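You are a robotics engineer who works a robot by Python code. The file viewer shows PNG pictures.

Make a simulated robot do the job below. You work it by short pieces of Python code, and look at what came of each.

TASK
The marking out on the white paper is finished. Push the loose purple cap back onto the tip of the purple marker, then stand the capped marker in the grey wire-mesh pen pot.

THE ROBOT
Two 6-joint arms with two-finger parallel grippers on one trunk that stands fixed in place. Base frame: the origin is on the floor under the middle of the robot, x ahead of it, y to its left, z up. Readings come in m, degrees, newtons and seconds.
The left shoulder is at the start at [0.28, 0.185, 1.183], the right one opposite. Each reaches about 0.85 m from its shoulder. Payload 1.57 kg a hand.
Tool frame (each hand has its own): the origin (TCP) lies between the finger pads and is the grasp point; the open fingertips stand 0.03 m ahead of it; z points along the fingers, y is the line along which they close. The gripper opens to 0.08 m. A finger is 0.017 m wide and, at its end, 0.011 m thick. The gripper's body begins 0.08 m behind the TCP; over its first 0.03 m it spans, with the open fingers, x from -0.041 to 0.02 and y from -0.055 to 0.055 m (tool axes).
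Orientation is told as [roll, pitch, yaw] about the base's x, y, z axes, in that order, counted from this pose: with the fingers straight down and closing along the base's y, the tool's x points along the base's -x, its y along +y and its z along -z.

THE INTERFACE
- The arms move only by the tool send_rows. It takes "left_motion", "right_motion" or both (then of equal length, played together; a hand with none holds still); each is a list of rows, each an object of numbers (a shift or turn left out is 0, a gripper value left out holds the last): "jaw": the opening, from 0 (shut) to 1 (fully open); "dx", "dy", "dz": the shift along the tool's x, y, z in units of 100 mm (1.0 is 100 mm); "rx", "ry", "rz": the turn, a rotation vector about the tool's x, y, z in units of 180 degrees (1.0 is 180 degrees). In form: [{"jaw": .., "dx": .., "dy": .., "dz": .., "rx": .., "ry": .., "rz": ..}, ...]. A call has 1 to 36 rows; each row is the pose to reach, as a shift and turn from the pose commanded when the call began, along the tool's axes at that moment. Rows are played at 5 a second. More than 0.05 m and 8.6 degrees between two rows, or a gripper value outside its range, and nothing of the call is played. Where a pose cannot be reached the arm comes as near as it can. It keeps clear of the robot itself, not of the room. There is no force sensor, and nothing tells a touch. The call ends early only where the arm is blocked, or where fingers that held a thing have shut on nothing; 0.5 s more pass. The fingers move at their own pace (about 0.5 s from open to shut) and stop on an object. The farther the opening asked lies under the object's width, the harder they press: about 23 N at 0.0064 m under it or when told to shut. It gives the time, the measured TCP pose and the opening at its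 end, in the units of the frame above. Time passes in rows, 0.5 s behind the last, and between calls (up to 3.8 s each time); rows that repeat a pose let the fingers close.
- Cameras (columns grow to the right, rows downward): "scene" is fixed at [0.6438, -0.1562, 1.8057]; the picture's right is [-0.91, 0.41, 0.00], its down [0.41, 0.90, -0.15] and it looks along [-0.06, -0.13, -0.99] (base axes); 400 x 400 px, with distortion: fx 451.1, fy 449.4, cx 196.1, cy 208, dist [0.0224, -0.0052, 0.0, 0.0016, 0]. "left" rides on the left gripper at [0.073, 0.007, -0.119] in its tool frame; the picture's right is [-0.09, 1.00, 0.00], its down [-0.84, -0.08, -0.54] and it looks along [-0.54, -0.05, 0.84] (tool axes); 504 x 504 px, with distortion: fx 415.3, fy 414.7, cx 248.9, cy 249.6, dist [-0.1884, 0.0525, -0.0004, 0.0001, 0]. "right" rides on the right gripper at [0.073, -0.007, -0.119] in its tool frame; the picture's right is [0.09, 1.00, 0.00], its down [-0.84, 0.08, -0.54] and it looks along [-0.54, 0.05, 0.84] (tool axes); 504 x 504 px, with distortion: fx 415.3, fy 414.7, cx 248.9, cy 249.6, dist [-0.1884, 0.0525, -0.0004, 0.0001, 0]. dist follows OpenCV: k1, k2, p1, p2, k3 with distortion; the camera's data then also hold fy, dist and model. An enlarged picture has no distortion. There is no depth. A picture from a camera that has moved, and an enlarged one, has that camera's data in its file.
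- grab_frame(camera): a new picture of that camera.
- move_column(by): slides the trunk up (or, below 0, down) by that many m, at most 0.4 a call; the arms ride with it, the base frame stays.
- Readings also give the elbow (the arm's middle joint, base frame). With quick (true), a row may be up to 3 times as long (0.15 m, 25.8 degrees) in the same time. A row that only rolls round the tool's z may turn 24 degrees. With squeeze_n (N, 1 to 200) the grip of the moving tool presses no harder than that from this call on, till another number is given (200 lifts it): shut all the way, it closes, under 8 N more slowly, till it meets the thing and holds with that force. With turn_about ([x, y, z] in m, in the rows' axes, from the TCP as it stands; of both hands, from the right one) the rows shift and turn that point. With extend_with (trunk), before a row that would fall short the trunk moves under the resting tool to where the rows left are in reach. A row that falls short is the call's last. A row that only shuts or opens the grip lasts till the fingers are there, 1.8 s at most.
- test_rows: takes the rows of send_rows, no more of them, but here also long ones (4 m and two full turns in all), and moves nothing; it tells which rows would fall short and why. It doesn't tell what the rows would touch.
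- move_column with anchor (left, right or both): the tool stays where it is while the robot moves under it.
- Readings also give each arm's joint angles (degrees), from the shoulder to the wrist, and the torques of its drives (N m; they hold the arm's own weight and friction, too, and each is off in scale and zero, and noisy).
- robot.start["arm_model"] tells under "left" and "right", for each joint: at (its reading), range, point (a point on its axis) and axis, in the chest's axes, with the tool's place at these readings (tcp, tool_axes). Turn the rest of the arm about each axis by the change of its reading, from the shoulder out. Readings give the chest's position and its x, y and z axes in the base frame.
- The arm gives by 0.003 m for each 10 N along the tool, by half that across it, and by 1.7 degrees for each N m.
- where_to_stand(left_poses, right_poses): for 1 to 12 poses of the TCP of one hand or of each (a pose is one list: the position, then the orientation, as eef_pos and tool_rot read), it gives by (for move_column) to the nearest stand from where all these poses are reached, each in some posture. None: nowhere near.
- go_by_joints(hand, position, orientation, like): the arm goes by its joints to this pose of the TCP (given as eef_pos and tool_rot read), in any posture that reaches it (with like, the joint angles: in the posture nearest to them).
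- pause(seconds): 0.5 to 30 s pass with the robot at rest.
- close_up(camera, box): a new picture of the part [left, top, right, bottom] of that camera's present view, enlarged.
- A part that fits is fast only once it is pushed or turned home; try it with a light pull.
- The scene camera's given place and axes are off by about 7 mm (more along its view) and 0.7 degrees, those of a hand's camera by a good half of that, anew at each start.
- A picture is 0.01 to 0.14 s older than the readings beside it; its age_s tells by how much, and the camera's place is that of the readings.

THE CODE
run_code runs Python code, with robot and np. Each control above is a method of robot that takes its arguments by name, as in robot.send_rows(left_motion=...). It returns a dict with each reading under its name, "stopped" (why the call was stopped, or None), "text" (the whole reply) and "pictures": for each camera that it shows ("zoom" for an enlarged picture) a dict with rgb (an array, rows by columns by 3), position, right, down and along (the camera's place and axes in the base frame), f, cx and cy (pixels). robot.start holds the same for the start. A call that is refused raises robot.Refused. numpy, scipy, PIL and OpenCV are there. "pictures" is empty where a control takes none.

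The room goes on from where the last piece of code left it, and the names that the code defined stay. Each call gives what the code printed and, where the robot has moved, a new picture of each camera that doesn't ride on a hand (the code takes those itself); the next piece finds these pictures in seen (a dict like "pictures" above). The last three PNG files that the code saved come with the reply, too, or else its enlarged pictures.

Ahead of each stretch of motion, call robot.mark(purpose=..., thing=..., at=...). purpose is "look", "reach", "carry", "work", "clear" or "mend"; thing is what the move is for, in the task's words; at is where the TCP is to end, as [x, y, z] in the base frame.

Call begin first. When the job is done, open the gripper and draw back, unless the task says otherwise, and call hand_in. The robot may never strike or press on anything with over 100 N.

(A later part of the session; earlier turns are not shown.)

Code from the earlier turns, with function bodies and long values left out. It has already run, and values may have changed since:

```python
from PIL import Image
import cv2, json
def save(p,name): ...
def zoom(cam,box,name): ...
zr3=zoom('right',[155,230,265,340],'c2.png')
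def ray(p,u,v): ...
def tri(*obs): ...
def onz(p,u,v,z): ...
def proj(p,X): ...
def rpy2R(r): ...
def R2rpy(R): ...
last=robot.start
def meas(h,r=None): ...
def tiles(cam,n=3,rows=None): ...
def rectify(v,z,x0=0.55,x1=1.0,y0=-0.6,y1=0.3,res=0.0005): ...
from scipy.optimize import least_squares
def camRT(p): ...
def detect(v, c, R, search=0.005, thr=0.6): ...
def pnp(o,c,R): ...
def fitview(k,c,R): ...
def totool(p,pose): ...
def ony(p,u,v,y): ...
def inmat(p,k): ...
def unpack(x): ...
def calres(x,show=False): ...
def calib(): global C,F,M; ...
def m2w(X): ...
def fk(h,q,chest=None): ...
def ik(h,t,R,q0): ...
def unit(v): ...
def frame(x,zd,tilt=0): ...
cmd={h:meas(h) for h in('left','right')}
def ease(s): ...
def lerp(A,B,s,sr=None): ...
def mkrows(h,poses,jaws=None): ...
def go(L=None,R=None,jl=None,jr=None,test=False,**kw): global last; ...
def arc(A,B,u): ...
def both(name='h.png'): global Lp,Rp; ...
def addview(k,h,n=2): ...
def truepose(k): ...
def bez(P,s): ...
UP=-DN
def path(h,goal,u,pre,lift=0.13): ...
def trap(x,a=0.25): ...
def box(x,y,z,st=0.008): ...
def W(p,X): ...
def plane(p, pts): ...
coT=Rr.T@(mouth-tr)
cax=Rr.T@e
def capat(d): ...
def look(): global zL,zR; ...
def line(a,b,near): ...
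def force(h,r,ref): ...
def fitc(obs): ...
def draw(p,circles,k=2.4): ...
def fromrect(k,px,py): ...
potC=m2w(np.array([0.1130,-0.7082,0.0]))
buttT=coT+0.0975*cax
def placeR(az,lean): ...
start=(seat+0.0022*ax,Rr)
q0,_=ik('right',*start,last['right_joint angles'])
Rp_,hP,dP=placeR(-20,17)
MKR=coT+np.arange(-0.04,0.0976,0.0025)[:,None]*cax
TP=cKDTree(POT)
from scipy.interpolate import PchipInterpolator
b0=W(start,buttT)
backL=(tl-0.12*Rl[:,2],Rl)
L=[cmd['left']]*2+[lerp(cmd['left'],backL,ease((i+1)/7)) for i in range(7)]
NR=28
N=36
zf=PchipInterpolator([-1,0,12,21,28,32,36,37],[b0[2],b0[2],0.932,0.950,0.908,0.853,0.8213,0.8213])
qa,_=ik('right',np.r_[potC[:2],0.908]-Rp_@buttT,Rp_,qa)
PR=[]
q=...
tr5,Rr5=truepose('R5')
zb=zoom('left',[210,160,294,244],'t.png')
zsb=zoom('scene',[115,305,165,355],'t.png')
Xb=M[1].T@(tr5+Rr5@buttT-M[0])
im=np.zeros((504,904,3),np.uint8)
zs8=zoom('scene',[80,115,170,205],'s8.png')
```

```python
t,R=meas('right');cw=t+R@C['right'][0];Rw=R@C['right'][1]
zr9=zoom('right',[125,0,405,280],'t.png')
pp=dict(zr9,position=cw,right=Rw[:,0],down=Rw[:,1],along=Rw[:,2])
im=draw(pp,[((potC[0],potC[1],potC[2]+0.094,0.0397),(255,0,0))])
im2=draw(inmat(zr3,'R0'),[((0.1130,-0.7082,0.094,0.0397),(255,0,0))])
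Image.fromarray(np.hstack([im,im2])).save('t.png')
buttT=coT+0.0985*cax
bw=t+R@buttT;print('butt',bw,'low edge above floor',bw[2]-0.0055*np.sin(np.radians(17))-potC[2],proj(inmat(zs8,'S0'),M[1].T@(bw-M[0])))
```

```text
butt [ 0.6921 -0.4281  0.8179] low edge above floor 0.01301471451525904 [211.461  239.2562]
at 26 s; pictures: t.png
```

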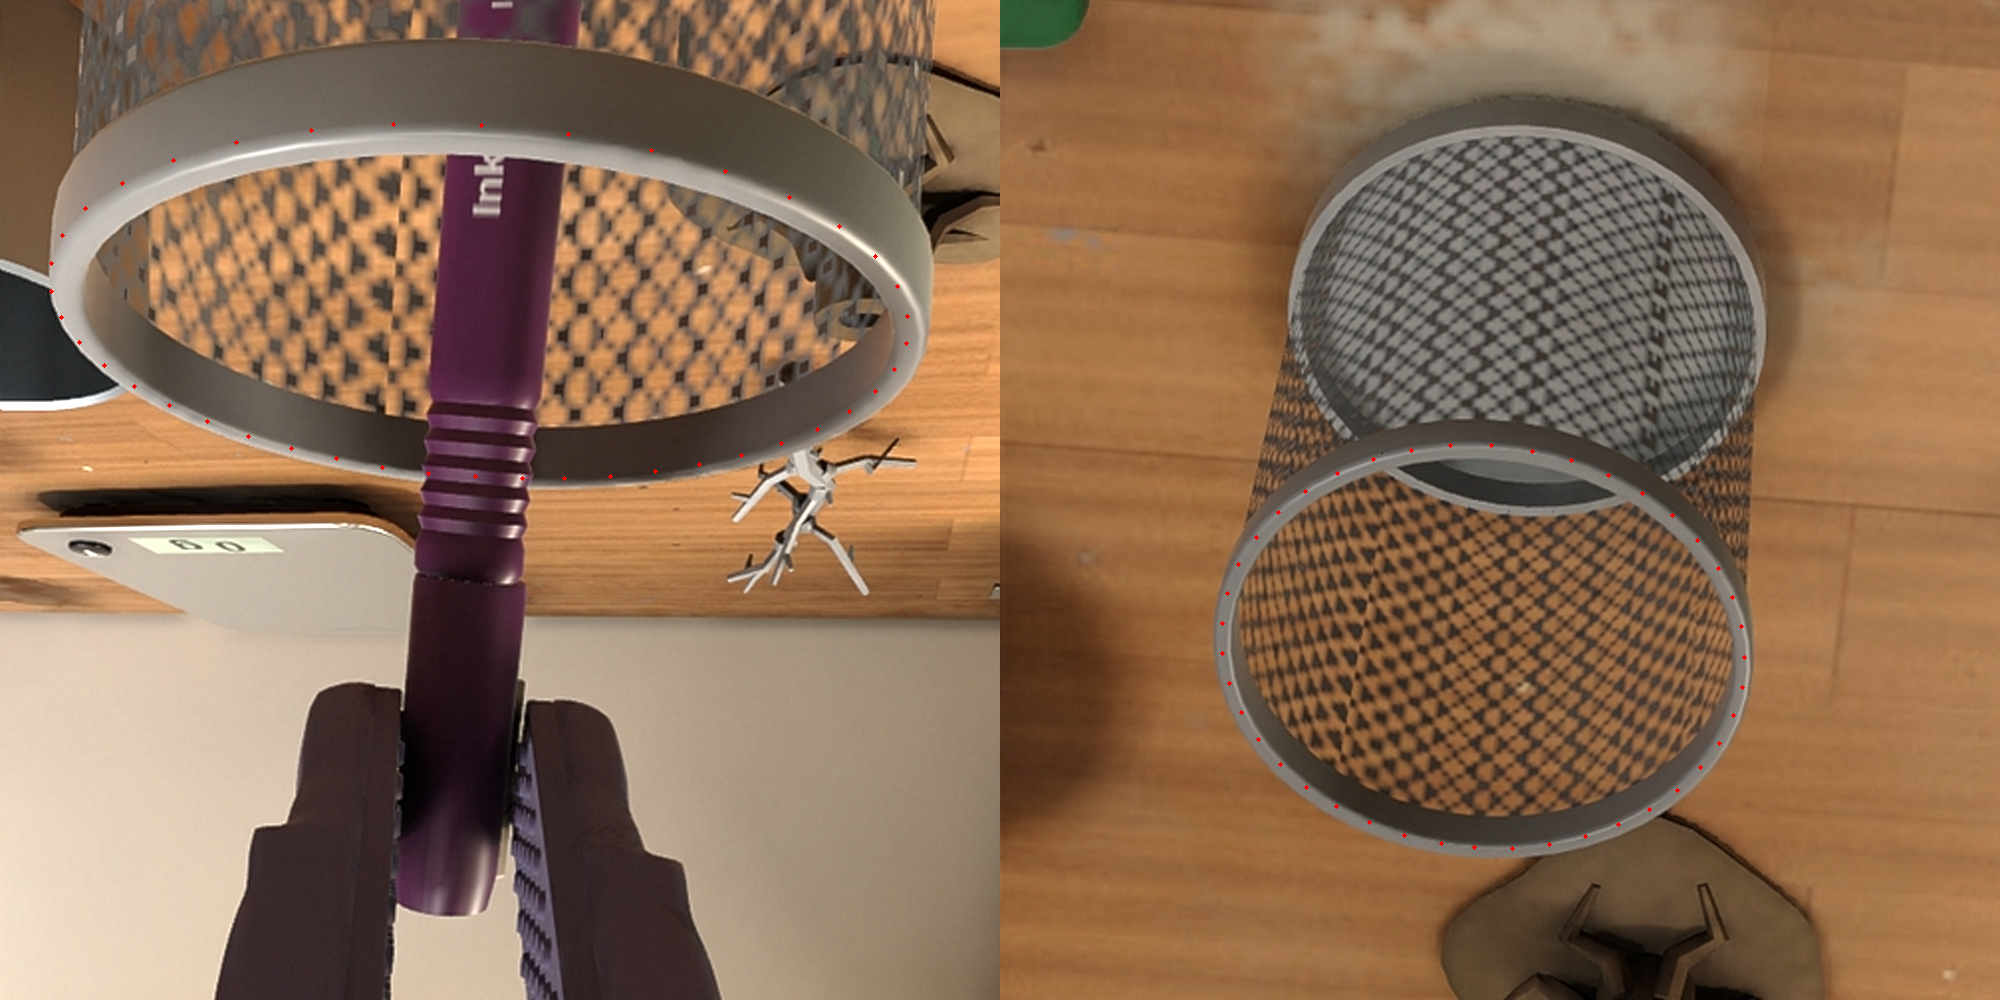

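```python
t0,Rc=cmd['right'];down=(t0+np.array([0,0,-0.012])-0.0005*hP,Rc)
robot.mark(purpose='carry',thing='stand the capped marker in the grey wire-mesh pen pot',at=down[0].tolist())
ref=[last]
go(R=[lerp(cmd['right'],down,s) for s in(0.3,0.75,1)])
print(force('right',last,ref))
both()
zs8=zoom('scene',[80,115,170,205],'s8.png')
```

```text
clock: 26.6
left_eef_pos: [0.7051, -0.0232, 1.0007]
left_tool_rot: [-45.2, 0.3, 19.8]
left_width: 0.0402
left_joint angles: [-8.8, 38.7, 0.0, 119.1, 94.1, 38.7, -57.5]
left_joint torques: [0.14, -13.81, -0.04, -3.31, 0.23, 0.58, 0.03]
left_elbow: [0.5123, 0.1492, 1.4181]
right_eef_pos: [0.7043, -0.4343, 0.9374]
right_tool_rot: [1.2, -58.2, -21.3]
right_width: 0.0141
right_joint angles: [37.0, 53.8, 0.0, 129.3, -16.6, -61.2, -0.3]
right_joint torques: [-0.12, -11.66, -0.2, -2.24, 0.07, -0.74, -0.03]
right_elbow: [0.5125, -0.3562, 1.3467]
right joints allow a turn about the tool's z of: [170.0, -170.0]
trunk travel left (down, up): [-0.778, 0.212]
chest position: [0.2796, 0.0005, 1.1827]
chest axes: [[1.0, 0.0, -0.0001], [0.0, 1.0, 0.0001], [0.0001, -0.0001, 1.0]]
left meas-cmd mm [-1.3  0.5 -2.3] deg [-0.02  0.15  0.1 ]
right meas-cmd mm [ 1.7  0.1 -0.7] deg [ 0.09 -0.07  0.05]
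(array([-0.5,  0.2,  0.6]), 0.4)
at 27 s; pictures: scene, h.png, s8.png
```

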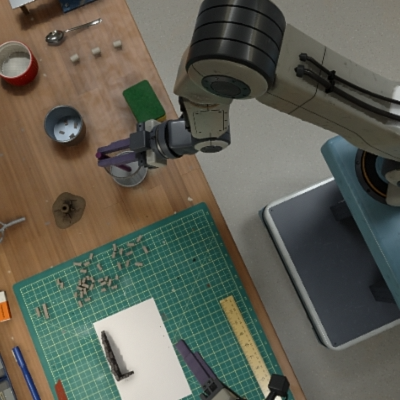

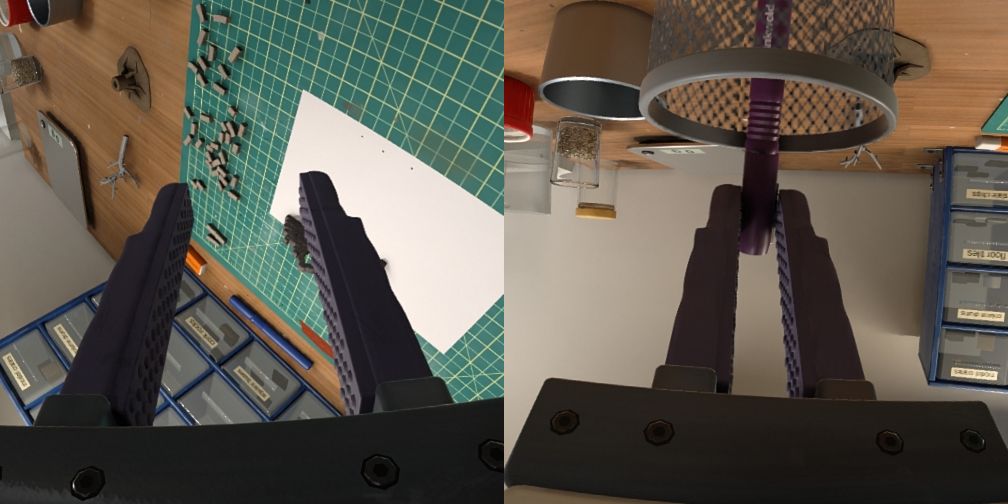

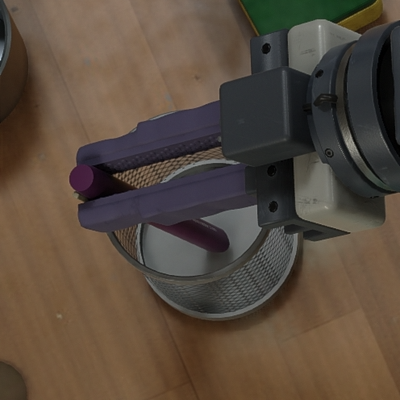

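```python
t0,Rc=cmd['right'];end=t0-0.06*Rc[:,2]+0.06*UP
P=[cmd['right']]*2+[(bez([t0,t0-0.05*Rc[:,2],end],ease((i+1)/7)),Rc) for i in range(7)]
js=[0.4]+[0.6]*8
chk=robot.test_rows(right_motion=mkrows('right',P,js))['text'];print(chk)
if 'every row' in chk:
    robot.mark(purpose='clear',thing='capped marker standing in the pen pot',at=end.tolist())
    go(R=P,jr=js)
    both()
    zs8=zoom('scene',[80,115,170,205],'s8.png')
```

```text
every row is in reach
clock: 29.4
left_eef_pos: [0.7051, -0.0232, 1.0007]
left_tool_rot: [-45.2, 0.3, 19.8]
left_width: 0.0402
left_joint angles: [-8.8, 38.7, 0.0, 119.1, 94.1, 38.7, -57.5]
left_joint torques: [0.22, -14.04, -0.04, -3.25, 0.25, 0.56, 0.01]
left_elbow: [0.5097, 0.1502, 1.4173]
right_eef_pos: [0.6564, -0.4141, 1.0281]
right_tool_rot: [1.1, -58.2, -21.3]
right_width: 0.0479
right_joint angles: [40.0, 33.5, 0.0, 144.5, -20.6, -56.3, 1.5]
right_joint torques: [0.54, -9.12, -0.31, -3.12, -0.01, -0.74, 0.0]
right_elbow: [0.4416, -0.3222, 1.4386]
right joints allow a turn about the tool's z of: [170.0, -170.0]
trunk travel left (down, up): [-0.778, 0.212]
chest position: [0.2796, 0.0005, 1.1827]
chest axes: [[1.0, 0.0, -0.0001], [0.0, 1.0, 0.0001], [0.0001, -0.0001, 1.0]]
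left meas-cmd mm [-1.3  0.5 -2.3] deg [-0.02  0.15  0.1 ]
right meas-cmd mm [ 1.7  2.9 -1.7] deg [ 0.04 -0.05 -0.04]
at 29 s; pictures: scene, h.png, s8.png
```

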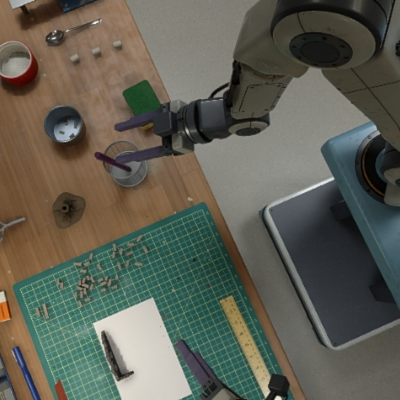

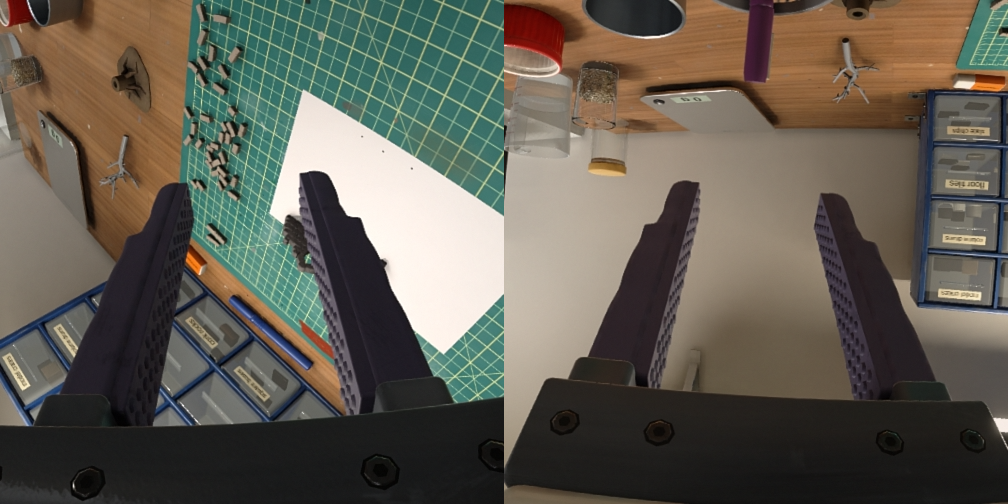

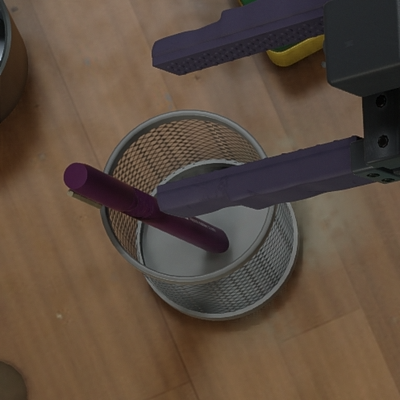

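```python
za=zoom('right',[210,0,300,90],'za.png');zb=zoom('scene',[85,130,145,190],'zb.png')
now=robot.grab_frame(camera='scene')['pictures']['scene']['rgb'];st=robot.start['pictures']['scene']['rgb']
Image.fromarray(np.hstack([st,now,np.clip(cv2.absdiff(st,now).astype(int)*3,0,255).astype(np.uint8)])).resize((1800,600)).save('cmp.png')
```

```text
at 29 s; pictures: za.png, zb.png, cmp.png
```

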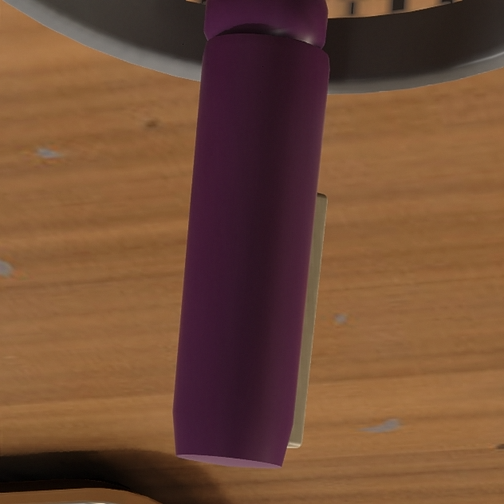

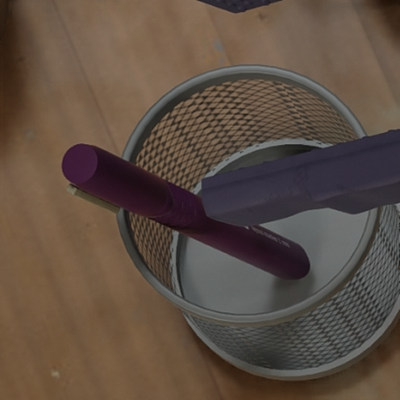

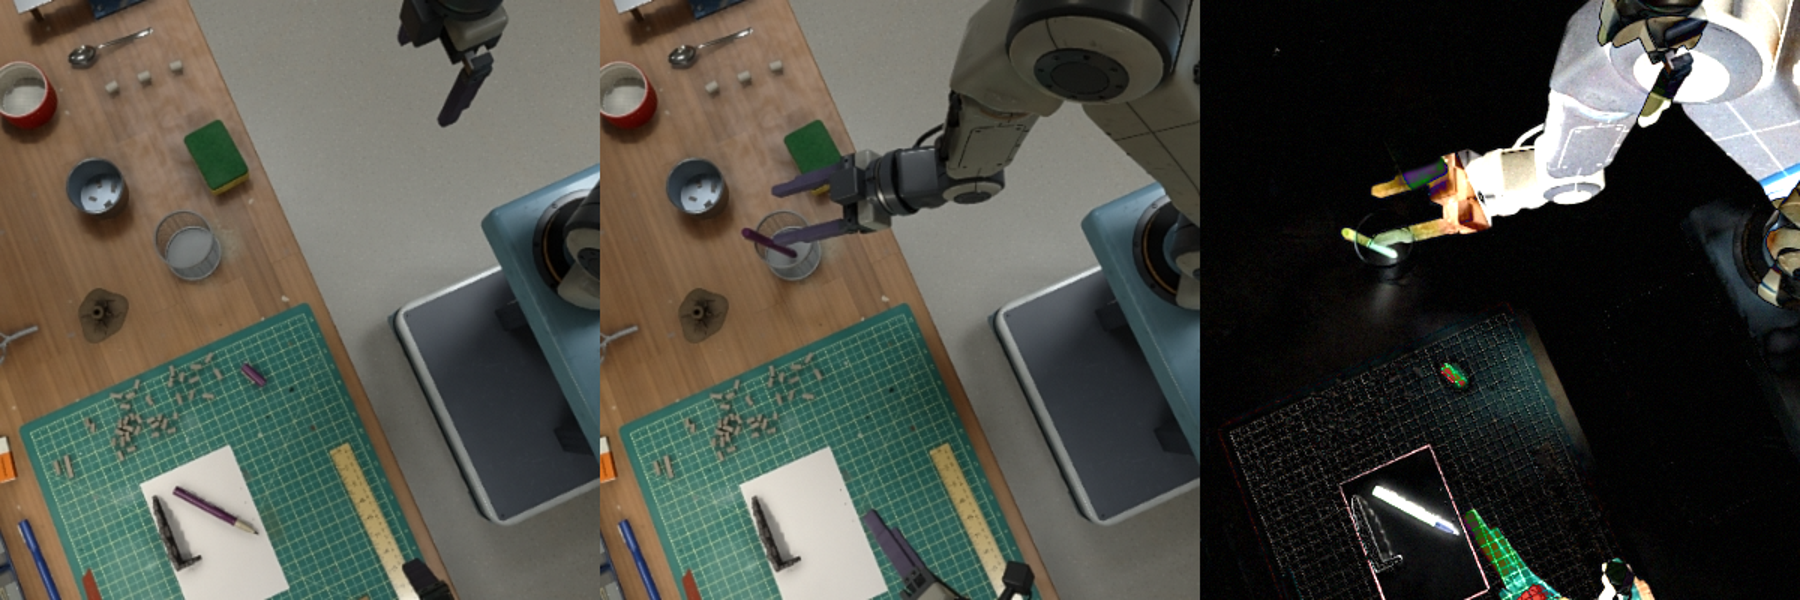

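Request:
hand_in()

```text
Handed in.
```

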